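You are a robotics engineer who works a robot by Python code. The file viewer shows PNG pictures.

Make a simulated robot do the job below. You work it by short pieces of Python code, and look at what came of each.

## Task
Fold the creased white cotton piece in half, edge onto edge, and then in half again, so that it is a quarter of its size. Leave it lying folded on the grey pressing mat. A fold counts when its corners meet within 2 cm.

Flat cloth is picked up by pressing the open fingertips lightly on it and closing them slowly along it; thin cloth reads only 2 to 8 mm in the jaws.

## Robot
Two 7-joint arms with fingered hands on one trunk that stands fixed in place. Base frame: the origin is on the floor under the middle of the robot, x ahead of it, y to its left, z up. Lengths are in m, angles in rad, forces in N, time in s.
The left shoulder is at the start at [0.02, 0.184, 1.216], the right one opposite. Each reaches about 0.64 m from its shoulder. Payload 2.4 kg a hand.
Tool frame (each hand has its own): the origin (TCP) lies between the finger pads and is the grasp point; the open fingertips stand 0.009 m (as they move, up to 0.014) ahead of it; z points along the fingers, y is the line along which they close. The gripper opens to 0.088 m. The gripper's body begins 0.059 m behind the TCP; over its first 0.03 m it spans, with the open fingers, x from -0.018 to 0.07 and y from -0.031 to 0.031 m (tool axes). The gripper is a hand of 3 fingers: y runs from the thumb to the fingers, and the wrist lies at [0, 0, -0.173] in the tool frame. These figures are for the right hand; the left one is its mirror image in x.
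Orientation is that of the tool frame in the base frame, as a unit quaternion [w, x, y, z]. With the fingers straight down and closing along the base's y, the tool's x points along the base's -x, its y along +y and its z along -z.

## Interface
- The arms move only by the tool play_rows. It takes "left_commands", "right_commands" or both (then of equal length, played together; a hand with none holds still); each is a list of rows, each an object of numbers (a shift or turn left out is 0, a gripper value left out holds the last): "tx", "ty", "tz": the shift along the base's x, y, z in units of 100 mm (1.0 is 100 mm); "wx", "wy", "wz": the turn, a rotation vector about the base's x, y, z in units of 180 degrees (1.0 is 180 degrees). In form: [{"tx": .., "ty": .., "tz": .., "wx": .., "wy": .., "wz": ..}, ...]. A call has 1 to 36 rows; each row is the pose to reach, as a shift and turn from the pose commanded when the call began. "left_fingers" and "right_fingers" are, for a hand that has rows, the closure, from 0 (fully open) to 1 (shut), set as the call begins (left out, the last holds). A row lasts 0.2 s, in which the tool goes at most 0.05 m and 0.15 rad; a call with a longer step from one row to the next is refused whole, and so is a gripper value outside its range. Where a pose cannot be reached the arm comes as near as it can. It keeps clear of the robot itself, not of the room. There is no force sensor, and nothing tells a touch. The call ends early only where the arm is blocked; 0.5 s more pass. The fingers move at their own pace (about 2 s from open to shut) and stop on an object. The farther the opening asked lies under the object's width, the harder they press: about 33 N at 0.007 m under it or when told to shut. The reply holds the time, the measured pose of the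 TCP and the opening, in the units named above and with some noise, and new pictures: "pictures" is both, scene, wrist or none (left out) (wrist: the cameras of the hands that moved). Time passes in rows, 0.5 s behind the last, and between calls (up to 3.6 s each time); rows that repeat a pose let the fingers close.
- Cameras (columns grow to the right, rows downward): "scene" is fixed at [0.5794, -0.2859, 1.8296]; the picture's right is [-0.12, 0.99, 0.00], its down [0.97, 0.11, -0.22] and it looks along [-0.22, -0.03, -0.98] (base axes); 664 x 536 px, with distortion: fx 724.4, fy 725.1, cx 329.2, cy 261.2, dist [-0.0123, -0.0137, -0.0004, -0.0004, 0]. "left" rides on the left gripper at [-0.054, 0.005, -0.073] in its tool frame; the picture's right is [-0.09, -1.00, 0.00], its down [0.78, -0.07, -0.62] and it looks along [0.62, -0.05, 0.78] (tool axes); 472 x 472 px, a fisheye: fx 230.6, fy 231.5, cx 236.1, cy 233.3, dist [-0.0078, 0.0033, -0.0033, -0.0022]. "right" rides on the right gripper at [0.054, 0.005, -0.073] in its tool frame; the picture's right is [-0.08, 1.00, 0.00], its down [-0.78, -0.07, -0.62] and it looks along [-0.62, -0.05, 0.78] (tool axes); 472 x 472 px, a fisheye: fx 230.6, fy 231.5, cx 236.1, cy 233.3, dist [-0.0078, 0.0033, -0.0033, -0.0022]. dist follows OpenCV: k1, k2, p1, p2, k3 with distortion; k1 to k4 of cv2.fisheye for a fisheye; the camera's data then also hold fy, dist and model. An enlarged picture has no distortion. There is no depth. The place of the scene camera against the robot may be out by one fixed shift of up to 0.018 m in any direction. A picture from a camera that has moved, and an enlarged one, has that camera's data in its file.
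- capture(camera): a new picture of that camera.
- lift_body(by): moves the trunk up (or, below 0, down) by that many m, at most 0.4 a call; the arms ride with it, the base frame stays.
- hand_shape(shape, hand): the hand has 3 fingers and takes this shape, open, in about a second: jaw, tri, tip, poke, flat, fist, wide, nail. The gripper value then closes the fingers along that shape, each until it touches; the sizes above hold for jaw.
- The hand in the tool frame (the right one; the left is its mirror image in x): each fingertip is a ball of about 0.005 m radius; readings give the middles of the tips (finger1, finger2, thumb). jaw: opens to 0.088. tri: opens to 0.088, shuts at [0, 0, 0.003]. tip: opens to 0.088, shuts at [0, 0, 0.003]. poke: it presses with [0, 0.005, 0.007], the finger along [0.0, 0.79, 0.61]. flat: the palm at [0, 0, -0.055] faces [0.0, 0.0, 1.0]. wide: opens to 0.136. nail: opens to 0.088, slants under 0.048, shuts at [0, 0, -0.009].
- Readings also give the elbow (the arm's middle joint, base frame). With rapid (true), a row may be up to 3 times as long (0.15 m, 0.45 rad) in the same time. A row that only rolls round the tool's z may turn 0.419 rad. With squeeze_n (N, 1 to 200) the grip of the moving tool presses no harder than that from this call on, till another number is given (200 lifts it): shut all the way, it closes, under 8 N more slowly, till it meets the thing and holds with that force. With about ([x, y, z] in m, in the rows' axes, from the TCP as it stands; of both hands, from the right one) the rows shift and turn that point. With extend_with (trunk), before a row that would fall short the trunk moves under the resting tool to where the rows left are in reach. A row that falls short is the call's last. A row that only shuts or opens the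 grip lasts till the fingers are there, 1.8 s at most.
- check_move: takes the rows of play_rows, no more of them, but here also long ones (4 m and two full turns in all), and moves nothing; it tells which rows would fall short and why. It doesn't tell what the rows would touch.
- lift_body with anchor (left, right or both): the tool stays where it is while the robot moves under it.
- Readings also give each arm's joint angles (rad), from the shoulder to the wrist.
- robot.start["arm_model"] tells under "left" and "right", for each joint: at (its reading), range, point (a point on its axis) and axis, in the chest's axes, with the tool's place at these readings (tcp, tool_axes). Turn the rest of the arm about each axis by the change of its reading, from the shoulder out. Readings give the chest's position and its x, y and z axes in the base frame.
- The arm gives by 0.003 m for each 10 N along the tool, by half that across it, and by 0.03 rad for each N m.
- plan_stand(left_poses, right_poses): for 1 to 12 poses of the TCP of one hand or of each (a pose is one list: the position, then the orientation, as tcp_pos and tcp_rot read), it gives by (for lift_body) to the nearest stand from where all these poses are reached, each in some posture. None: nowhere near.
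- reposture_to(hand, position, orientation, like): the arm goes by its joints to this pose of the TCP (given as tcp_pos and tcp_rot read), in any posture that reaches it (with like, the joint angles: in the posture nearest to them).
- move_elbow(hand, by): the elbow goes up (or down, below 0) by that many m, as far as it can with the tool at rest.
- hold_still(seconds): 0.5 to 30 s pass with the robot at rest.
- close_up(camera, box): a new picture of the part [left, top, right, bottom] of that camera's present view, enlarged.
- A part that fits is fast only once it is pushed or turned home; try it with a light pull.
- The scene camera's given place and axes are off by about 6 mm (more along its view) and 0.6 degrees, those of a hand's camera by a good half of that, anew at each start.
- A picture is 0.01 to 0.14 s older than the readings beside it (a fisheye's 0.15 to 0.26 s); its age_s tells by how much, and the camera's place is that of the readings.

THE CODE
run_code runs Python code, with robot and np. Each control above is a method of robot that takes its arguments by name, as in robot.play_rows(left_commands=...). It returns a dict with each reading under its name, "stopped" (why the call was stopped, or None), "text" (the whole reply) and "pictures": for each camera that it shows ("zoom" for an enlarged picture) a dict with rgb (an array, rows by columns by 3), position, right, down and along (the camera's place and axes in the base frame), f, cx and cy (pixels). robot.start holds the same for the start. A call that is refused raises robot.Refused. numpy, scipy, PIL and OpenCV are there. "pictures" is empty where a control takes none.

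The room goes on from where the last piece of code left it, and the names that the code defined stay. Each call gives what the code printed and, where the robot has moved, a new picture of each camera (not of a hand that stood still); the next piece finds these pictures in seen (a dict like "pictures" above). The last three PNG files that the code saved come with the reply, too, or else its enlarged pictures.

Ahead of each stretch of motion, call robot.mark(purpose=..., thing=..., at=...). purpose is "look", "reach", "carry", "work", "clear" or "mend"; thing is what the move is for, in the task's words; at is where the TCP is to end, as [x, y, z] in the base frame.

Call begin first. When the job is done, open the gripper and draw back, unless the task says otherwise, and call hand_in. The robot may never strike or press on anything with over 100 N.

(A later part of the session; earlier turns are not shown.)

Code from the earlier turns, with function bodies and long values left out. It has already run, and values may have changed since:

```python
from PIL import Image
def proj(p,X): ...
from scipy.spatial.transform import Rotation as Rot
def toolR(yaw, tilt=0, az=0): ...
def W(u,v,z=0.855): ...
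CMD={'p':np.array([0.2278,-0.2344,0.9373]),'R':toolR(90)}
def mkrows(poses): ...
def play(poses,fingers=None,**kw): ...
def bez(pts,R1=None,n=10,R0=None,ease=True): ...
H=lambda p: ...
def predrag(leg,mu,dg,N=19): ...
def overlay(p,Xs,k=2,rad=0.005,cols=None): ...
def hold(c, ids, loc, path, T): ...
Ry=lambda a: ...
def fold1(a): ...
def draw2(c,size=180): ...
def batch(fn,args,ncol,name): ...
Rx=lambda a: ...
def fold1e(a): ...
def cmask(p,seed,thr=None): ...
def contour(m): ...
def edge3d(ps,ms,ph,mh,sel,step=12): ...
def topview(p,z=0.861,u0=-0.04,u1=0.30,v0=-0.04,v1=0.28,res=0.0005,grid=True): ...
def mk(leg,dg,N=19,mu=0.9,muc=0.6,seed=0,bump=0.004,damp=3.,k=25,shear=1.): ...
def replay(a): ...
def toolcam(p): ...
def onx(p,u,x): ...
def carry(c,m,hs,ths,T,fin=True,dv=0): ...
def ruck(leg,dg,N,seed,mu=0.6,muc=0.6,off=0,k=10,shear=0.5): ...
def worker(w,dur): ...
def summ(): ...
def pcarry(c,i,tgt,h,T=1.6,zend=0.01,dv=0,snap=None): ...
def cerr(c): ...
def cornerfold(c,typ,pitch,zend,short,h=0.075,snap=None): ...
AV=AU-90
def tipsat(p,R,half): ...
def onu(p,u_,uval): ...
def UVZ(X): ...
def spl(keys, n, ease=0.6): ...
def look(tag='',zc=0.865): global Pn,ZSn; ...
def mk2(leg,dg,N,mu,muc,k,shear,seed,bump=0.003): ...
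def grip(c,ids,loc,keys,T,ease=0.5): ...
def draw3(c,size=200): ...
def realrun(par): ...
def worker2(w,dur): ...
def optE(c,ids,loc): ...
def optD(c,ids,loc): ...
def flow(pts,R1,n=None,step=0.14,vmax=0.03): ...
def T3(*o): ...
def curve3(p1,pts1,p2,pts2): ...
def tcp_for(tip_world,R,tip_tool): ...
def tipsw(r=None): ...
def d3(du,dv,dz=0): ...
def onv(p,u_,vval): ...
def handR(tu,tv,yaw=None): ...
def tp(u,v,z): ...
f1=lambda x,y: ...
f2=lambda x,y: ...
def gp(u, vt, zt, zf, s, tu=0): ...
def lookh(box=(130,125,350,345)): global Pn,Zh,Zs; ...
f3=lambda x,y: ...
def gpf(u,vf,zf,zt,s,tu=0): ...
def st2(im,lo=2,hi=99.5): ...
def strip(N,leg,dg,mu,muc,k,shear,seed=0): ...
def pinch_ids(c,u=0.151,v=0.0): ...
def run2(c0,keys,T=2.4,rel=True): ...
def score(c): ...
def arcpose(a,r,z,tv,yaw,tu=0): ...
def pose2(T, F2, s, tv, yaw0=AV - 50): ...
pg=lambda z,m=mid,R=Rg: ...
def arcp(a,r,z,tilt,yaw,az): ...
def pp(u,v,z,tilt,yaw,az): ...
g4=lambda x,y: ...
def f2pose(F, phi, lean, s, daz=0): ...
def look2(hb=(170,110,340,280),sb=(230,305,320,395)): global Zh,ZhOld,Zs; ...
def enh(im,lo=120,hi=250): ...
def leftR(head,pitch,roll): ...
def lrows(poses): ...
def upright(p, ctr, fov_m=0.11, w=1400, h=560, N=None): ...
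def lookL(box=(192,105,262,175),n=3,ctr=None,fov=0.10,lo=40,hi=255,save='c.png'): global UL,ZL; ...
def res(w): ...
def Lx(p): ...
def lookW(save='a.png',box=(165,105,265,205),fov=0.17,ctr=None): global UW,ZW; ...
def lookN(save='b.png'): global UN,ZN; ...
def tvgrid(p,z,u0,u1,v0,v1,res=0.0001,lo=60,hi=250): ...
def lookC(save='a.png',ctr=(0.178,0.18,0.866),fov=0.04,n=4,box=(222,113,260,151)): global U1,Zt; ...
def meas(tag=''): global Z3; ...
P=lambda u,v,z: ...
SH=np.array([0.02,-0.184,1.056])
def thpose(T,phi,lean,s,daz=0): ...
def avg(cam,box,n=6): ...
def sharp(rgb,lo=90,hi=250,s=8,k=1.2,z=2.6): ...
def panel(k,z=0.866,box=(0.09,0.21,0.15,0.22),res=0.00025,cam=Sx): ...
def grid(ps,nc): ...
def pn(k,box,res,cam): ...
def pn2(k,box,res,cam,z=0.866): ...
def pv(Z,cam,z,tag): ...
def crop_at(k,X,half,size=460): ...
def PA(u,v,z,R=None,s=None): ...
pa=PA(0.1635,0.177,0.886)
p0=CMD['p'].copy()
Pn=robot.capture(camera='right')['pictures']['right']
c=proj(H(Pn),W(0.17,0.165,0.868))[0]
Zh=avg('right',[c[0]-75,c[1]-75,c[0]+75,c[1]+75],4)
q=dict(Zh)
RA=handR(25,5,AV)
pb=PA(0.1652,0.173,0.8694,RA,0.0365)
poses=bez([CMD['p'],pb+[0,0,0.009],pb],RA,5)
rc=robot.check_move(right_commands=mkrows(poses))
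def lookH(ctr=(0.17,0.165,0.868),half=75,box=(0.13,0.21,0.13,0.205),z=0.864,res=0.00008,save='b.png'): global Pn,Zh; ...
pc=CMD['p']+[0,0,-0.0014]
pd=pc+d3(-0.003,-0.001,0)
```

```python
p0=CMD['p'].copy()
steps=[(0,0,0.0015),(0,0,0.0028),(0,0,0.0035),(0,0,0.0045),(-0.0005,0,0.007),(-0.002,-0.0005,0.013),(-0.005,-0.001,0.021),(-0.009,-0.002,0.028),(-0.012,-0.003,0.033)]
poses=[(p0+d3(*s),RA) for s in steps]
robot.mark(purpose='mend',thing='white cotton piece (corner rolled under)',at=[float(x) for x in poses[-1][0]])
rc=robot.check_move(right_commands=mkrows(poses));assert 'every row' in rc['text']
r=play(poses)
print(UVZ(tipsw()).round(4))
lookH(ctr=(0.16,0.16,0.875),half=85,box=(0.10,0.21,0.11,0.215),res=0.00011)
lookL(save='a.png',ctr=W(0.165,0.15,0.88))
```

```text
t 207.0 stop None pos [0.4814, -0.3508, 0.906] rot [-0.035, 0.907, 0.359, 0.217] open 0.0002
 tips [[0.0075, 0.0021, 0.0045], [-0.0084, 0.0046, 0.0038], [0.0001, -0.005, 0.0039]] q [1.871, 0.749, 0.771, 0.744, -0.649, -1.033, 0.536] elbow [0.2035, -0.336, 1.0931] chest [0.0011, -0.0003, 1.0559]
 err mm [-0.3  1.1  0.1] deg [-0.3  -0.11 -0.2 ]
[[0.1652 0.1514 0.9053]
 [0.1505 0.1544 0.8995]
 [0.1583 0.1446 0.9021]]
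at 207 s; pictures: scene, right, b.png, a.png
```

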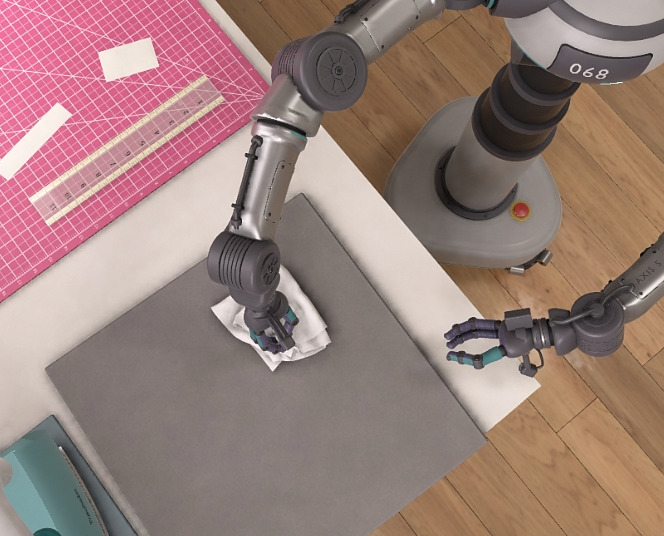

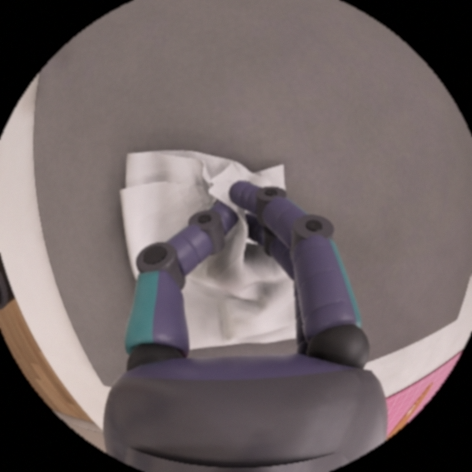

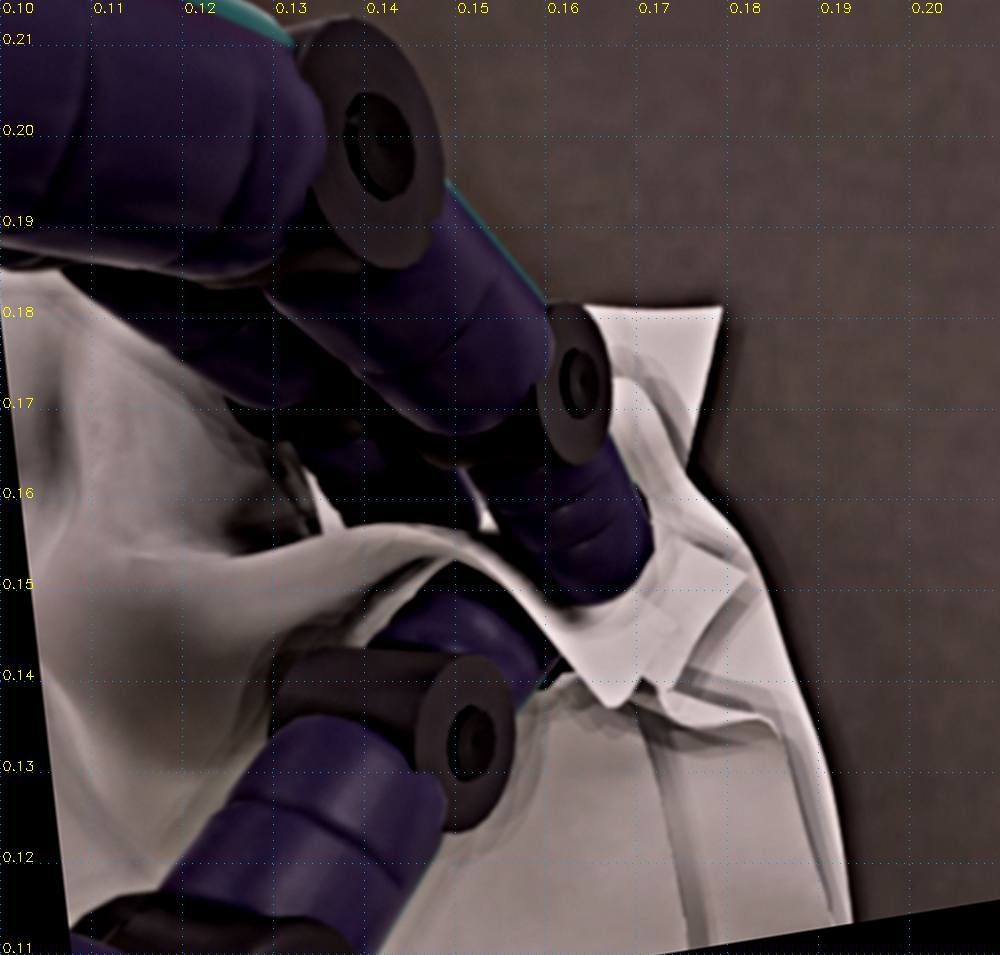

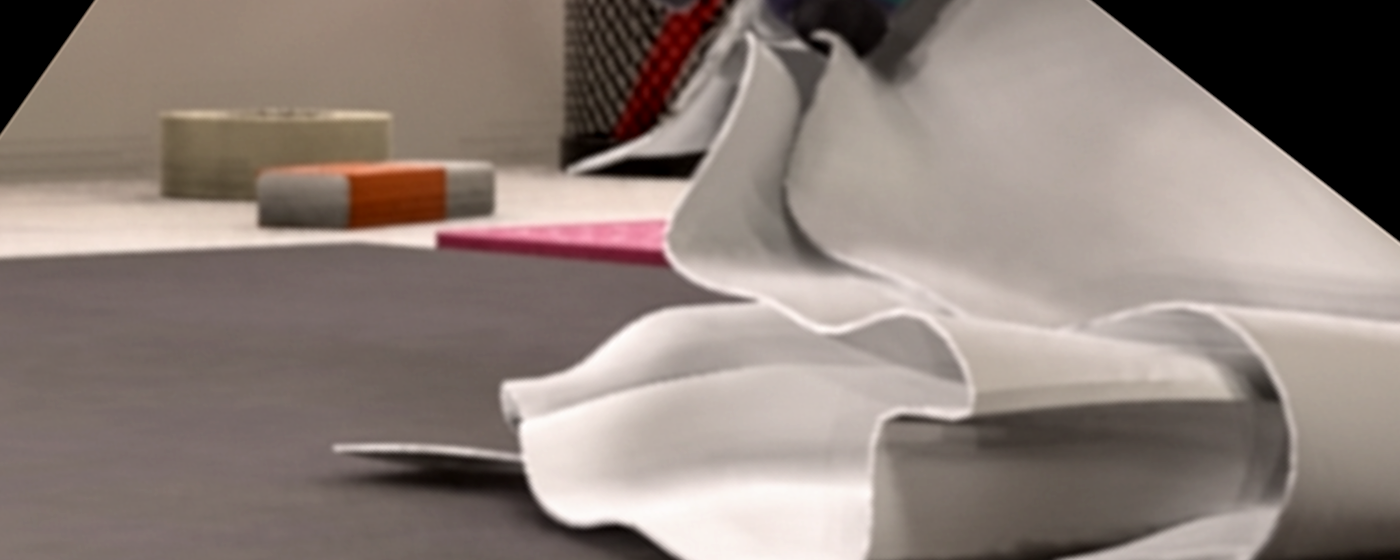

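```python
lookC('a.png',ctr=(0.170,0.172,0.864),fov=0.035,n=8,box=(214,113,252,151))
meas()
```

```text
at 207 s; pictures: a.png, b.png
```

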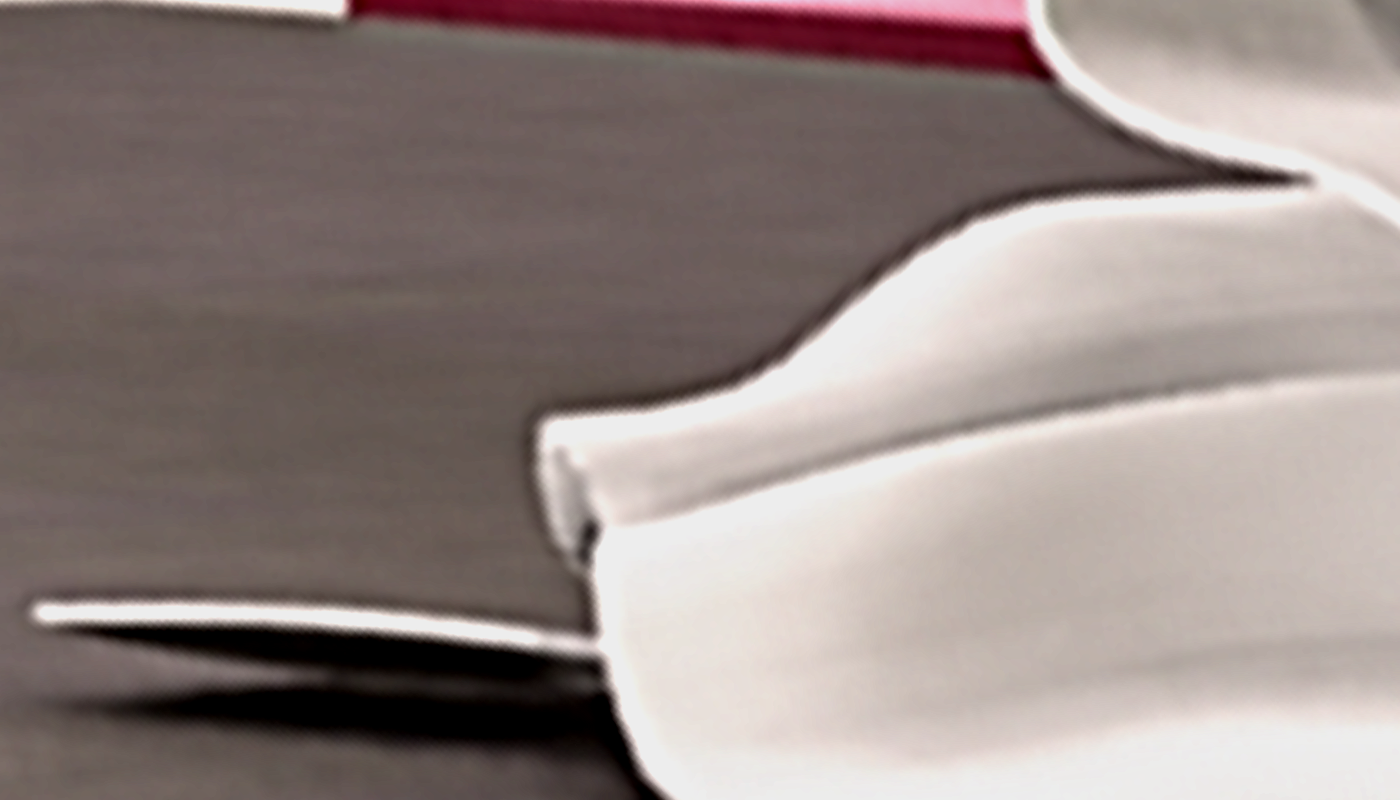

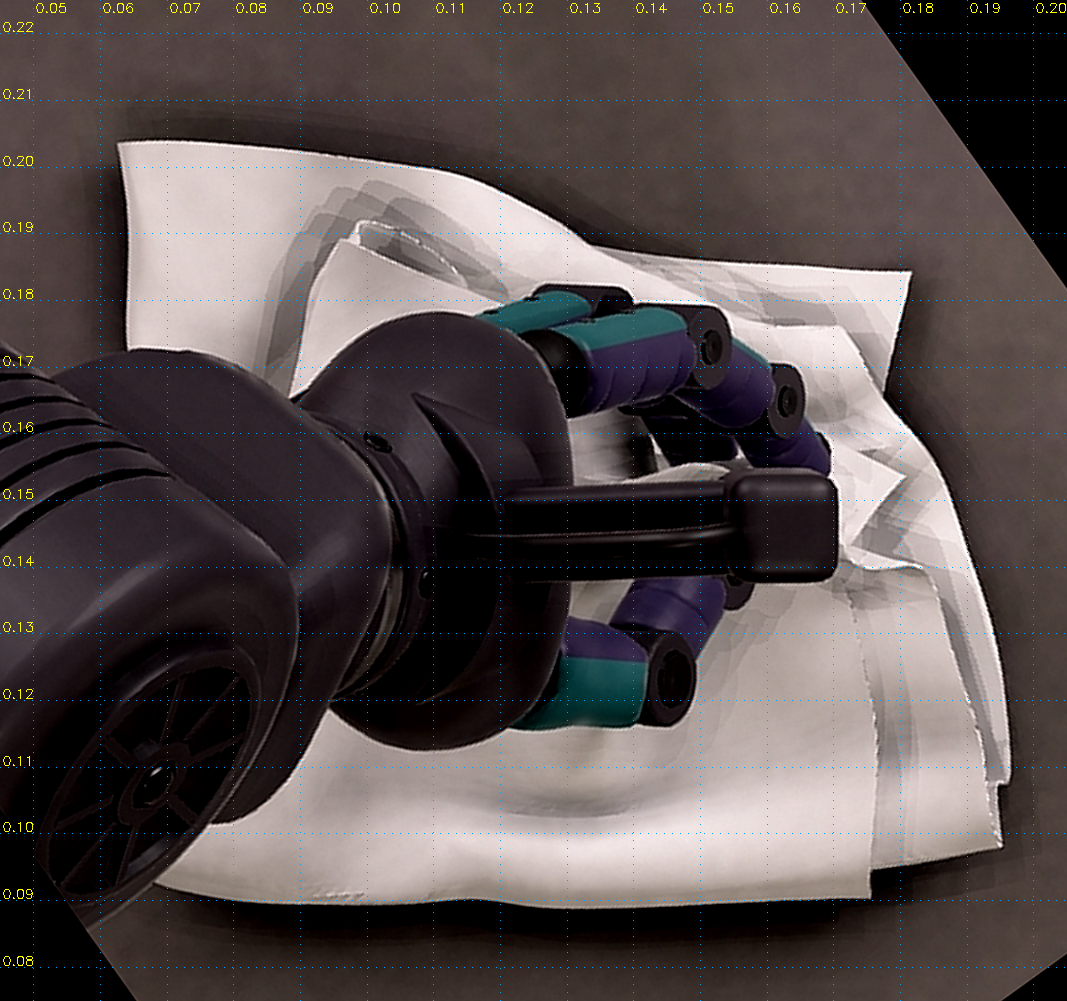

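```python
RB=handR(15,5,AV)
RB=Rot.from_rotvec([0,0,np.radians(22)]).as_matrix()@RB
pe=W(0.171,0.114,0.893)
p0=CMD['p'].copy()
poses=bez([p0,W(0.165,0.125,0.908),pe],RB,8)
robot.mark(purpose='mend',thing='white cotton piece (corner rolled under)',at=[float(x) for x in pe])
rc=robot.check_move(right_commands=mkrows(poses));assert 'every row' in rc['text']
r=play(poses)
print(UVZ(tipsw()).round(4))
lookH(ctr=(0.155,0.14,0.87),half=130,box=(0.05,0.22,0.05,0.215),res=0.00016)
lookW('a.png',ctr=W(0.15,0.13,0.878))
```

```text
t 209.2 stop None pos [0.469, -0.3137, 0.8932] rot [-0.034, 0.835, 0.533, 0.137] open 0.0002
 tips [[0.0075, 0.0021, 0.0045], [-0.0084, 0.0046, 0.0038], [0.0001, -0.005, 0.0039]] q [1.862, 0.648, 0.754, 0.763, -0.7, -1.159, 0.298] elbow [0.2222, -0.3107, 1.0979] chest [0.0012, -0.0002, 1.0559]
 err mm [0.5 1.3 0.2] deg [ 0.32 -0.28  0.24]
[[0.1809 0.1124 0.8911]
 [0.1676 0.1208 0.8877]
 [0.1716 0.1087 0.889 ]]
at 209 s; pictures: scene, right, b.png, a.png
```

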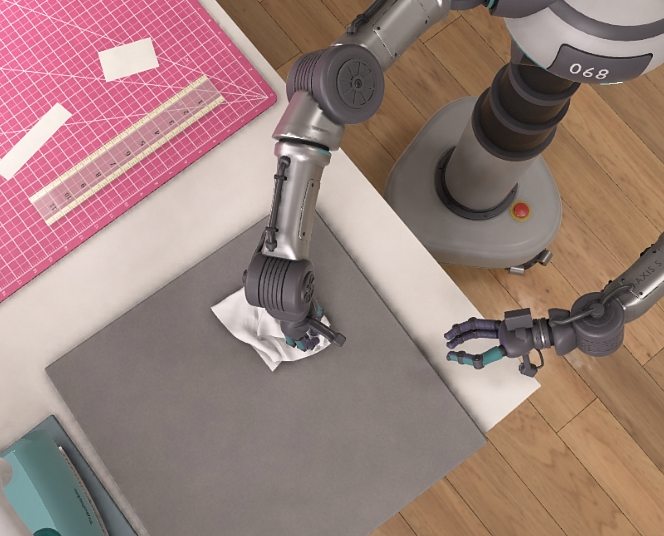

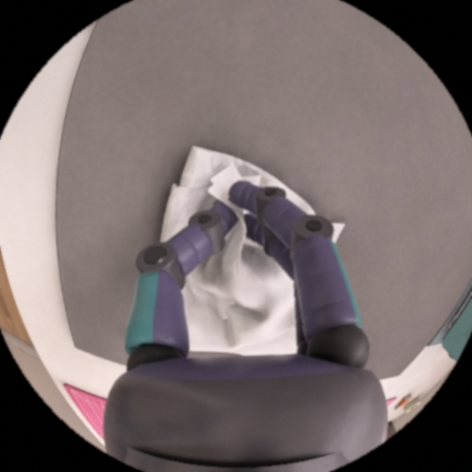

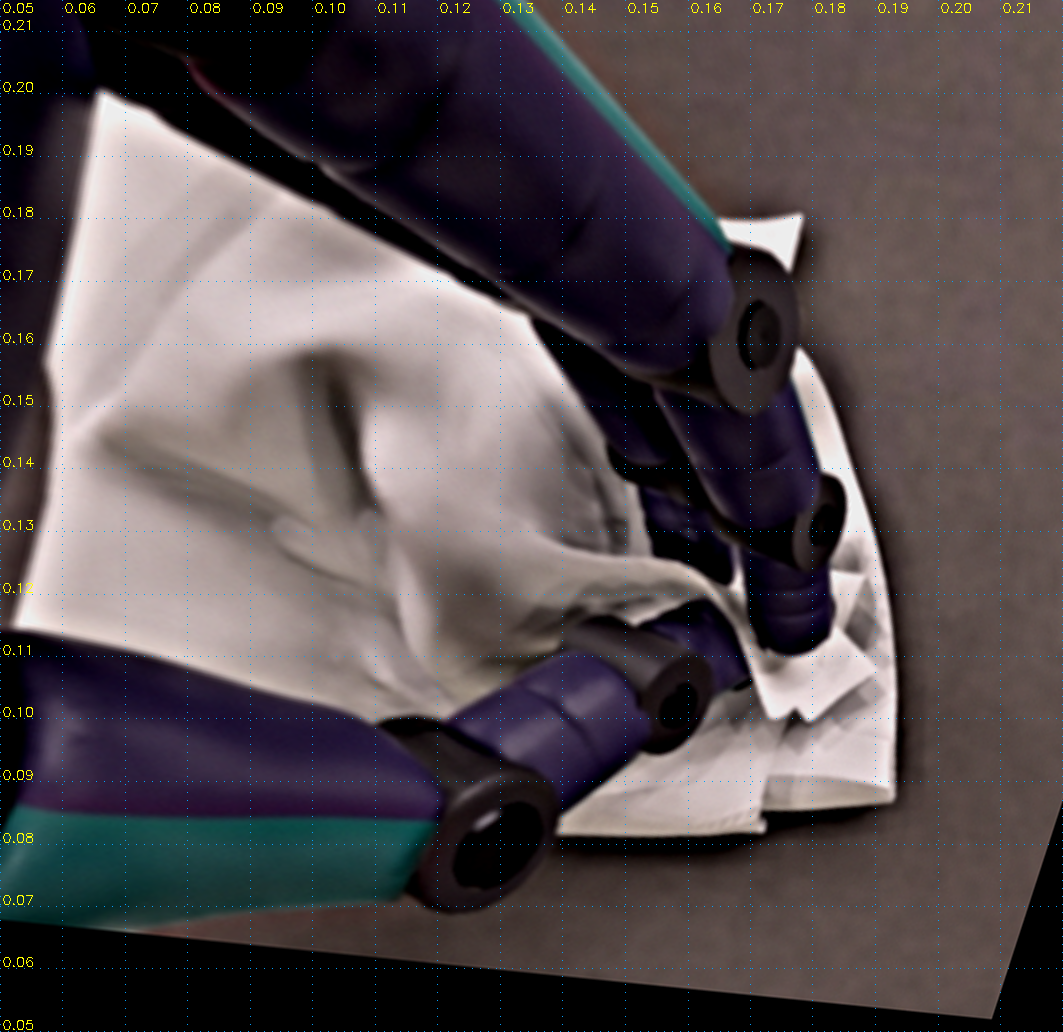

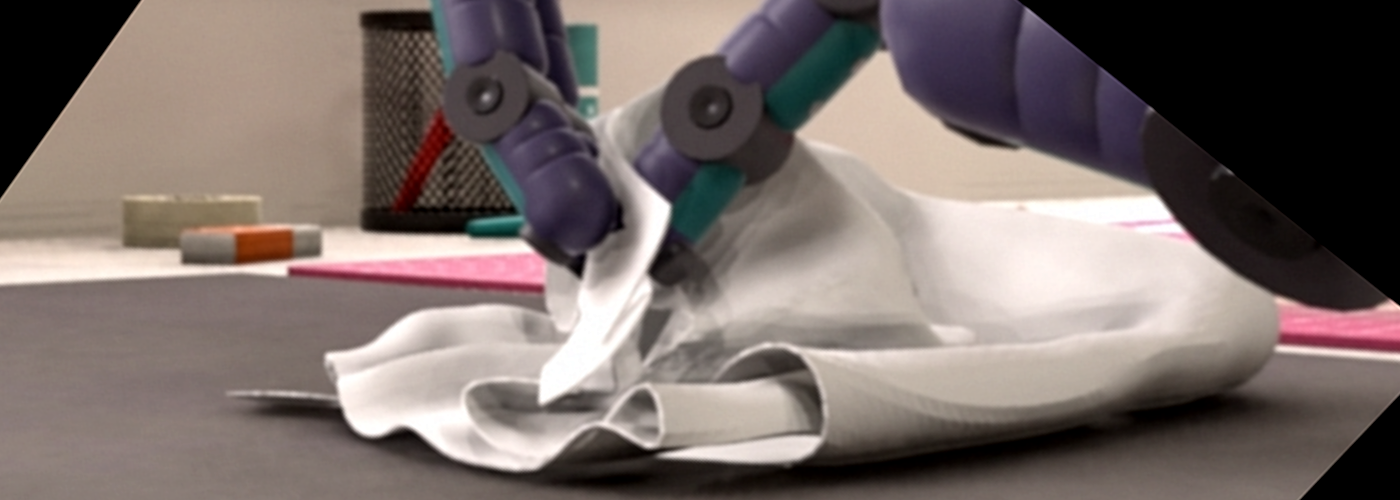

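```python
meas()
Zh2=avg('right',[130,140,340,350],4)
Image.fromarray(sharp(Zh2['rgb'],60,270,8,1.0,2.4)).save('a.png')
lookL(save='c.png',ctr=W(0.165,0.135,0.874))
```

```text
at 209 s; pictures: b.png, a.png, c.png
```

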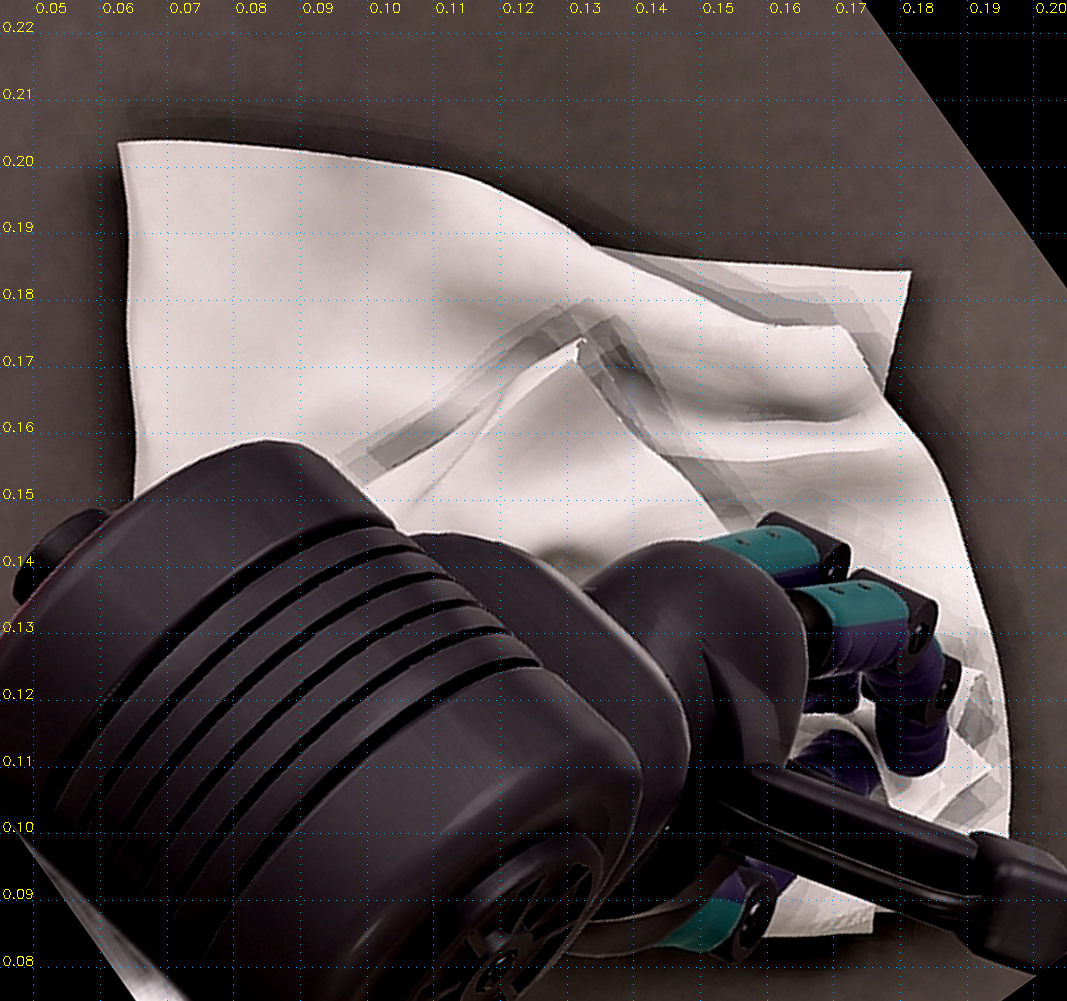

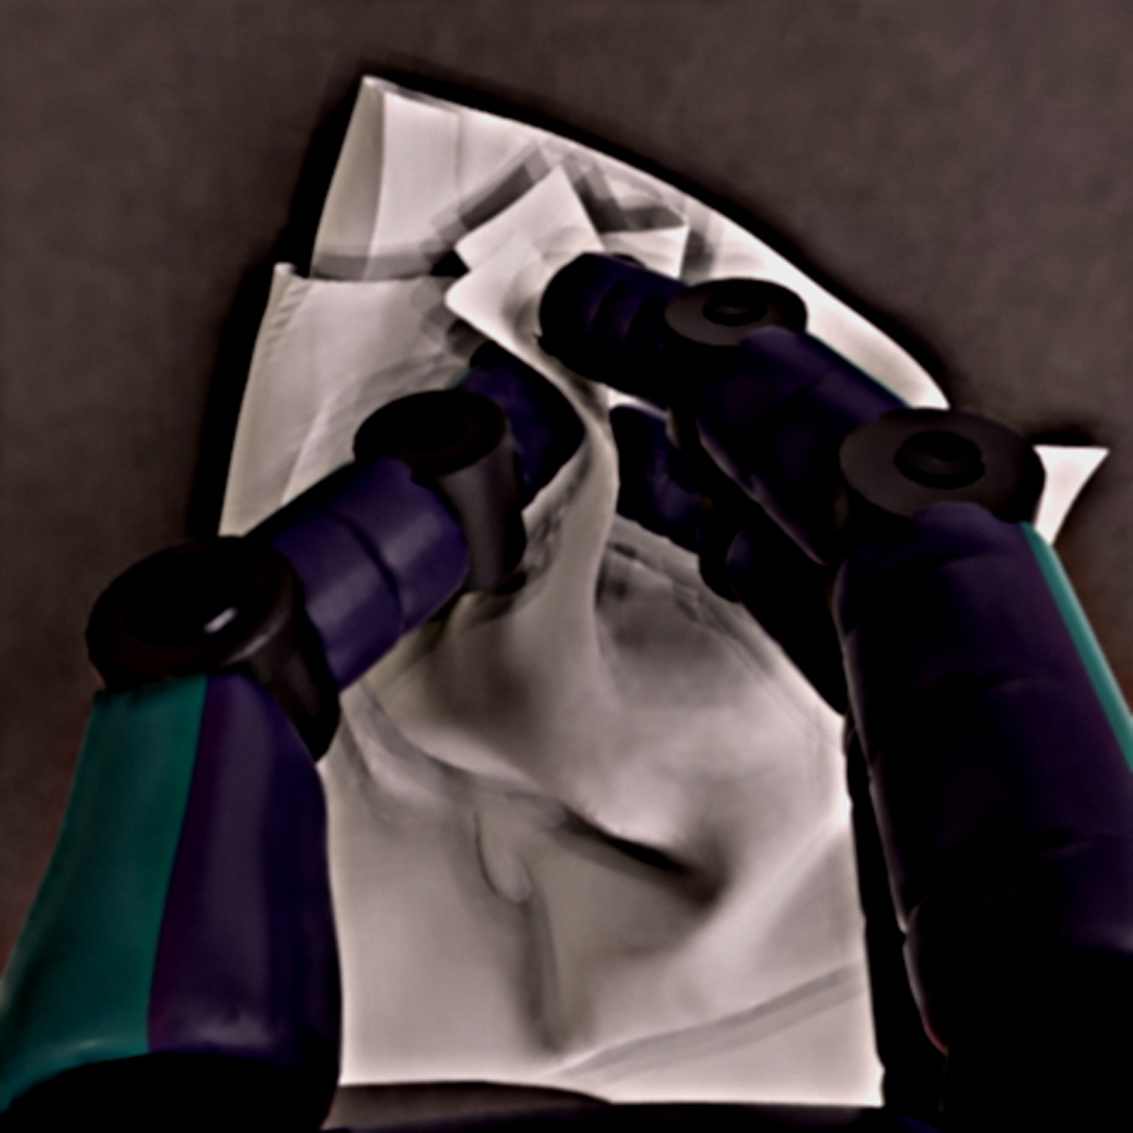

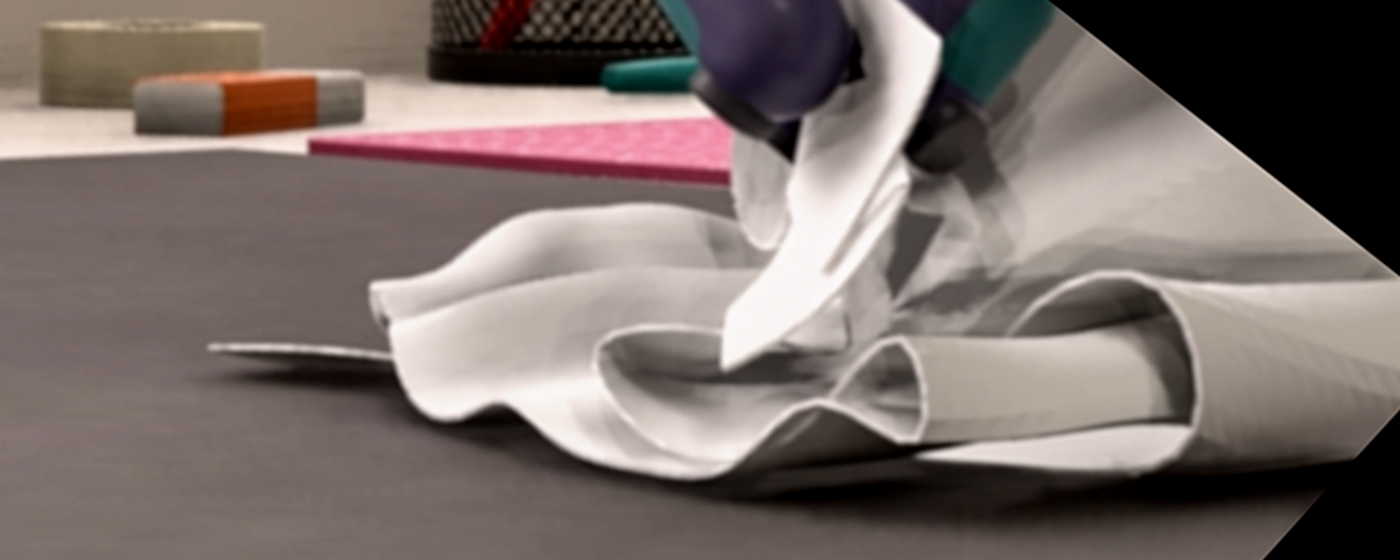

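```python
pf=W(0.169,0.103,0.886)
robot.mark(purpose='mend',thing='white cotton piece (corner rolled under)',at=[float(x) for x in pf])
r=play(bez([CMD['p'],W(0.170,0.106,0.893),pf],RB,4))
lookL(save='c.png',ctr=W(0.165,0.135,0.874))
RD2=toolR(AV-15,17,AV-15+90)
ax=np.cross([0,0,1.],d3(-np.sin(np.radians(15)),np.cos(np.radians(15))))
RD2=Rot.from_rotvec(-ax*np.radians(4)).as_matrix()@RD2
pg=PA(0.166,0.1665,0.888,RD2,0.0365)
print(UVZ(tipsat(pg,RD2,0.0182)).round(4),np.linalg.norm(pg-0.173*RD2[:,2]-SH))
```

```text
t 210.3 stop None pos [0.4593, -0.3085, 0.8857] rot [-0.034, 0.835, 0.532, 0.137] open 0.0002
 tips [[0.0075, 0.0021, 0.0045], [-0.0084, 0.0046, 0.0038], [0.0001, -0.005, 0.0039]] q [1.89, 0.71, 0.785, 0.909, -0.789, -1.105, 0.379] elbow [0.2098, -0.3234, 1.1] chest [0.0011, -0.0004, 1.0552]
 err mm [-0.3 -0.3 -0.3] deg [ 0.34 -0.28  0.15]
[[0.1807 0.17   0.8931]
 [0.1659 0.1664 0.8885]
 [0.1827 0.1331 0.8883]] 0.4584526250296844
at 210 s; pictures: scene, right, c.png
```

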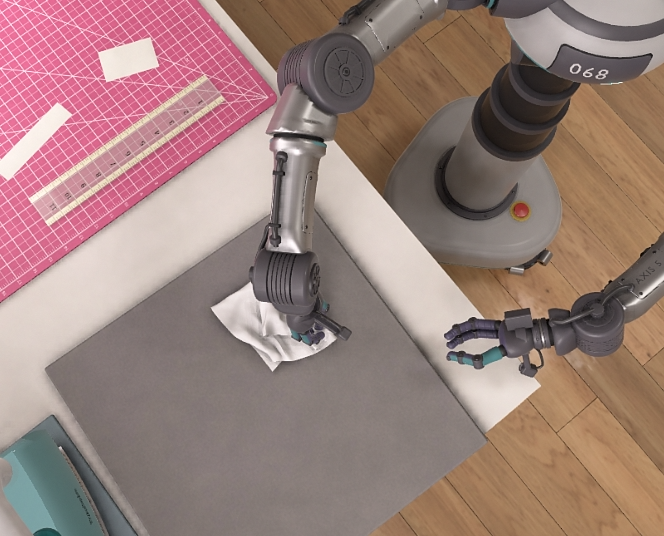

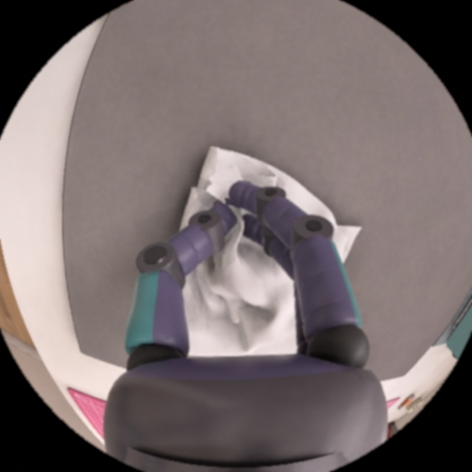

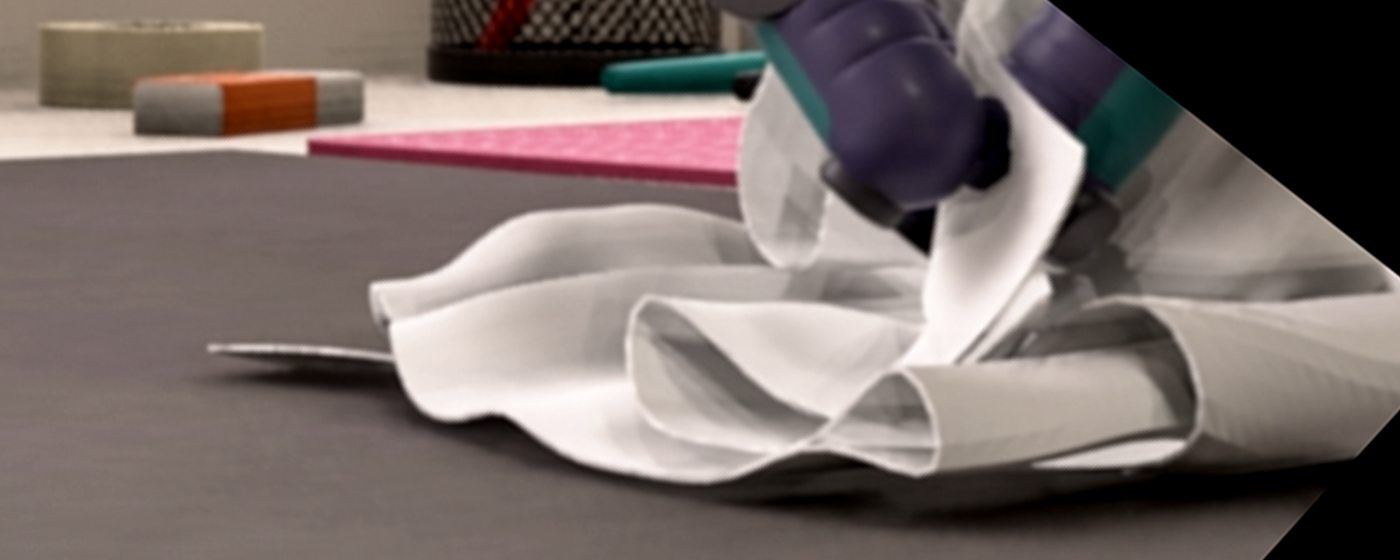

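```python
p0=CMD['p'].copy()
rise=[(p0+d3(0,-0.002,0.001),RB),(p0+d3(-0.001,-0.004,0.005),RB),(p0+d3(-0.001,-0.004,0.012),RB),(p0+d3(0,-0.002,0.020),RB)]
ph=pg+[0,0,0.006]
trav=bez([rise[-1][0],p0+d3(0,0.005,0.036),ph+d3(0,-0.006,0.022),ph],RD2,9,R0=RB)
poses=rise+trav
print([np.linalg.norm(p-0.173*R[:,2]-SH).round(3) for p,R in poses])
print([UVZ(tipsat(p,R,0.018))[2].round(3).tolist() for p,R in poses])
robot.mark(purpose='mend',thing='white cotton piece (corner rolled under)',at=[float(x) for x in ph])
rc=robot.check_move(right_commands=mkrows(poses));assert 'every row' in rc['text']
r=play(poses,fingers=0.72)
print(UVZ(tipsw()).round(4))
lookH(ctr=(0.165,0.14,0.87),half=110,box=(0.09,0.22,0.07,0.205),res=0.00013)
lookL(save='a.png',ctr=W(0.165,0.135,0.876))
```

```text
[np.float64(0.435), np.float64(0.433), np.float64(0.433), np.float64(0.435), np.float64(0.435), np.float64(0.436), np.float64(0.439), np.float64(0.444), np.float64(0.449), np.float64(0.454), np.float64(0.457), np.float64(0.458), np.float64(0.459)]
[[0.163, 0.084, 0.883], [0.162, 0.082, 0.887], [0.162, 0.082, 0.894], [0.163, 0.084, 0.902], [0.164, 0.086, 0.905], [0.166, 0.09, 0.908], [0.168, 0.096, 0.911], [0.171, 0.104, 0.912], [0.175, 0.113, 0.911], [0.178, 0.121, 0.908], [0.18, 0.127, 0.904], [0.182, 0.131, 0.899], [0.183, 0.133, 0.894]]
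t 213.5 stop None pos [0.4982, -0.338, 0.8969] rot [-0.001, 0.959, 0.239, 0.152] open 0.0261
 tips [[0.009, 0.0178, 0.0046], [-0.0073, 0.0181, 0.0033], [-0.0001, -0.0191, 0.003]] q [1.78, 0.531, 0.703, 0.496, -0.67, -1.131, 0.857] elbow [0.2322, -0.2906, 1.0777] chest [0.0011, -0.0003, 1.0552]
 err mm [ 0.8 -0.4 -1.5] deg [-0.04 -0.05  0.18]
[[0.1826 0.1709 0.8964]
 [0.167  0.1673 0.8929]
 [0.1831 0.133  0.8927]]
at 213 s; pictures: scene, right, b.png, a.png
```

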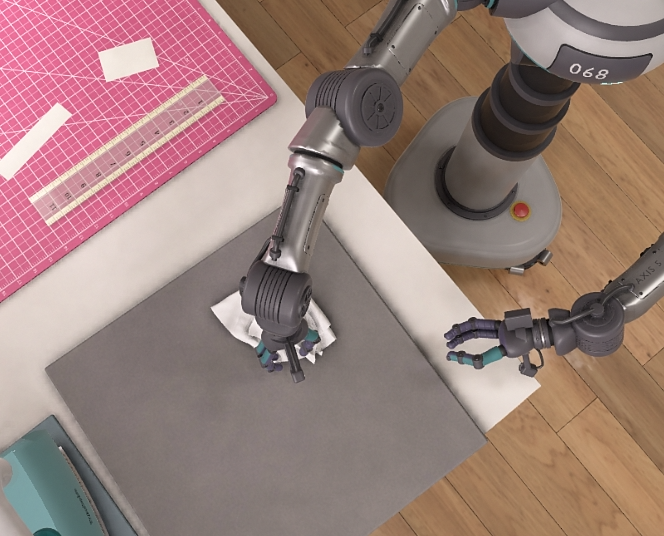

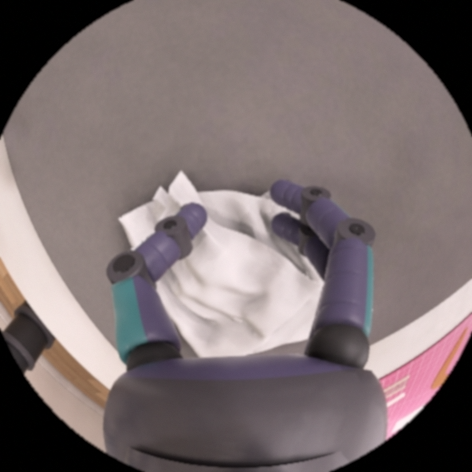

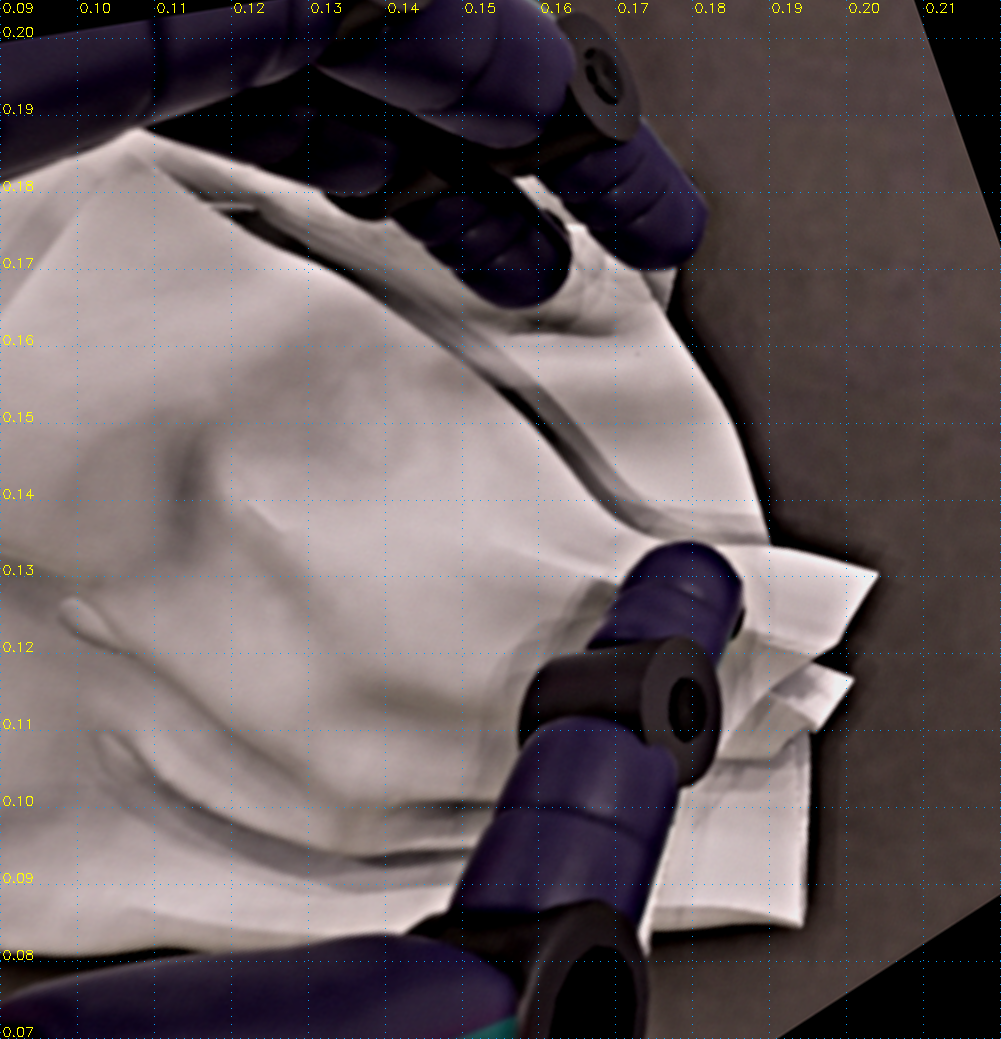

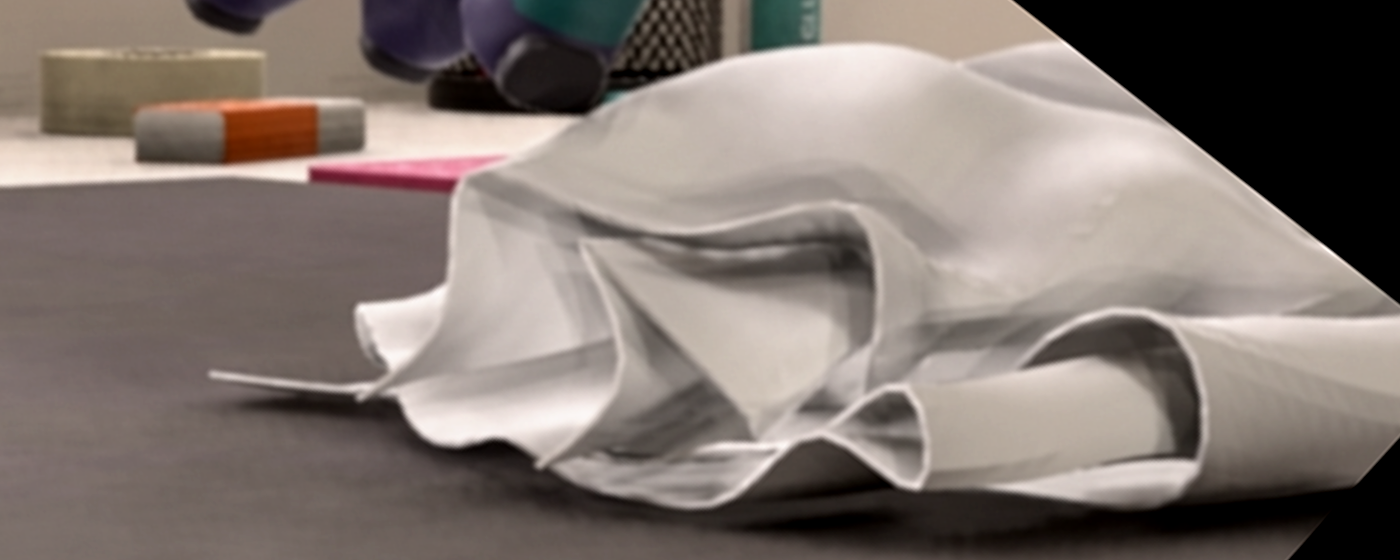

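```python
def Rpt(phi,l,t):
    R=toolR(AV-phi,l,AV-phi+90)
    ax=np.cross([0,0,1.],d3(-np.sin(np.radians(phi)),np.cos(np.radians(phi))))
    return Rot.from_rotvec(-ax*np.radians(t)).as_matrix()@R
RD2=Rpt(15,18,4.5);s2=0.0312
pg=PA(0.1603,0.1708,0.8692,RD2,s2)
print(UVZ(tipsat(pg,RD2,s2/2)).round(4))
poses=bez([CMD['p'],pg+d3(0.003,0.007,0.022),pg+d3(0,0.007,0.008),pg],RD2,7)
print([np.linalg.norm(p-0.173*R[:,2]-SH).round(3) for p,R in poses])
print([UVZ(tipsat(p,R,s2/2))[2].round(3).tolist() for p,R in poses])
robot.mark(purpose='mend',thing='white cotton piece (corner rolled under)',at=[float(x) for x in pg])
rc=robot.check_move(right_commands=mkrows(poses));print(rc['text']);assert 'every row' in rc['text']
r=play(poses,fingers=0.775)
print(UVZ(tipsw()).round(4))
lookH(ctr=(0.168,0.155,0.87),half=80,box=(0.125,0.21,0.115,0.195),res=0.00008)
lookL(save='a.png',ctr=W(0.165,0.14,0.874))
```

```text
[[0.175  0.1743 0.8746]
 [0.1602 0.1707 0.8697]
 [0.1756 0.1425 0.8697]]
[np.float64(0.461), np.float64(0.464), np.float64(0.465), np.float64(0.465), np.float64(0.463), np.float64(0.461), np.float64(0.459)]
[[0.181, 0.139, 0.893], [0.18, 0.143, 0.891], [0.178, 0.146, 0.887], [0.177, 0.147, 0.881], [0.176, 0.146, 0.876], [0.176, 0.144, 0.872], [0.176, 0.142, 0.87]]
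every row is in reach
right fingertips at the last pose, as now bent (base frame): [[0.513, -0.359, 0.874], [0.5, -0.366, 0.87], [0.49, -0.33, 0.87]]
t 215.1 stop None pos [0.497, -0.3459, 0.8735] rot [0.001, 0.958, 0.239, 0.16] open 0.0202
 tips [[0.0077, 0.0157, 0.0028], [-0.0074, 0.015, 0.0036], [-0.0003, -0.0159, 0.0025]] q [1.717, 0.555, 0.724, 0.485, -0.661, -1.07, 0.817] elbow [0.2331, -0.2973, 1.0699] chest [0.001, -0.0004, 1.0553]
 err mm [-0.2  1.1 -0.3] deg [-0.05  0.12  0.09]
[[0.1753 0.1733 0.8744]
 [0.1617 0.1694 0.869 ]
 [0.1759 0.1411 0.8698]]
at 215 s; pictures: scene, right, b.png, a.png
```

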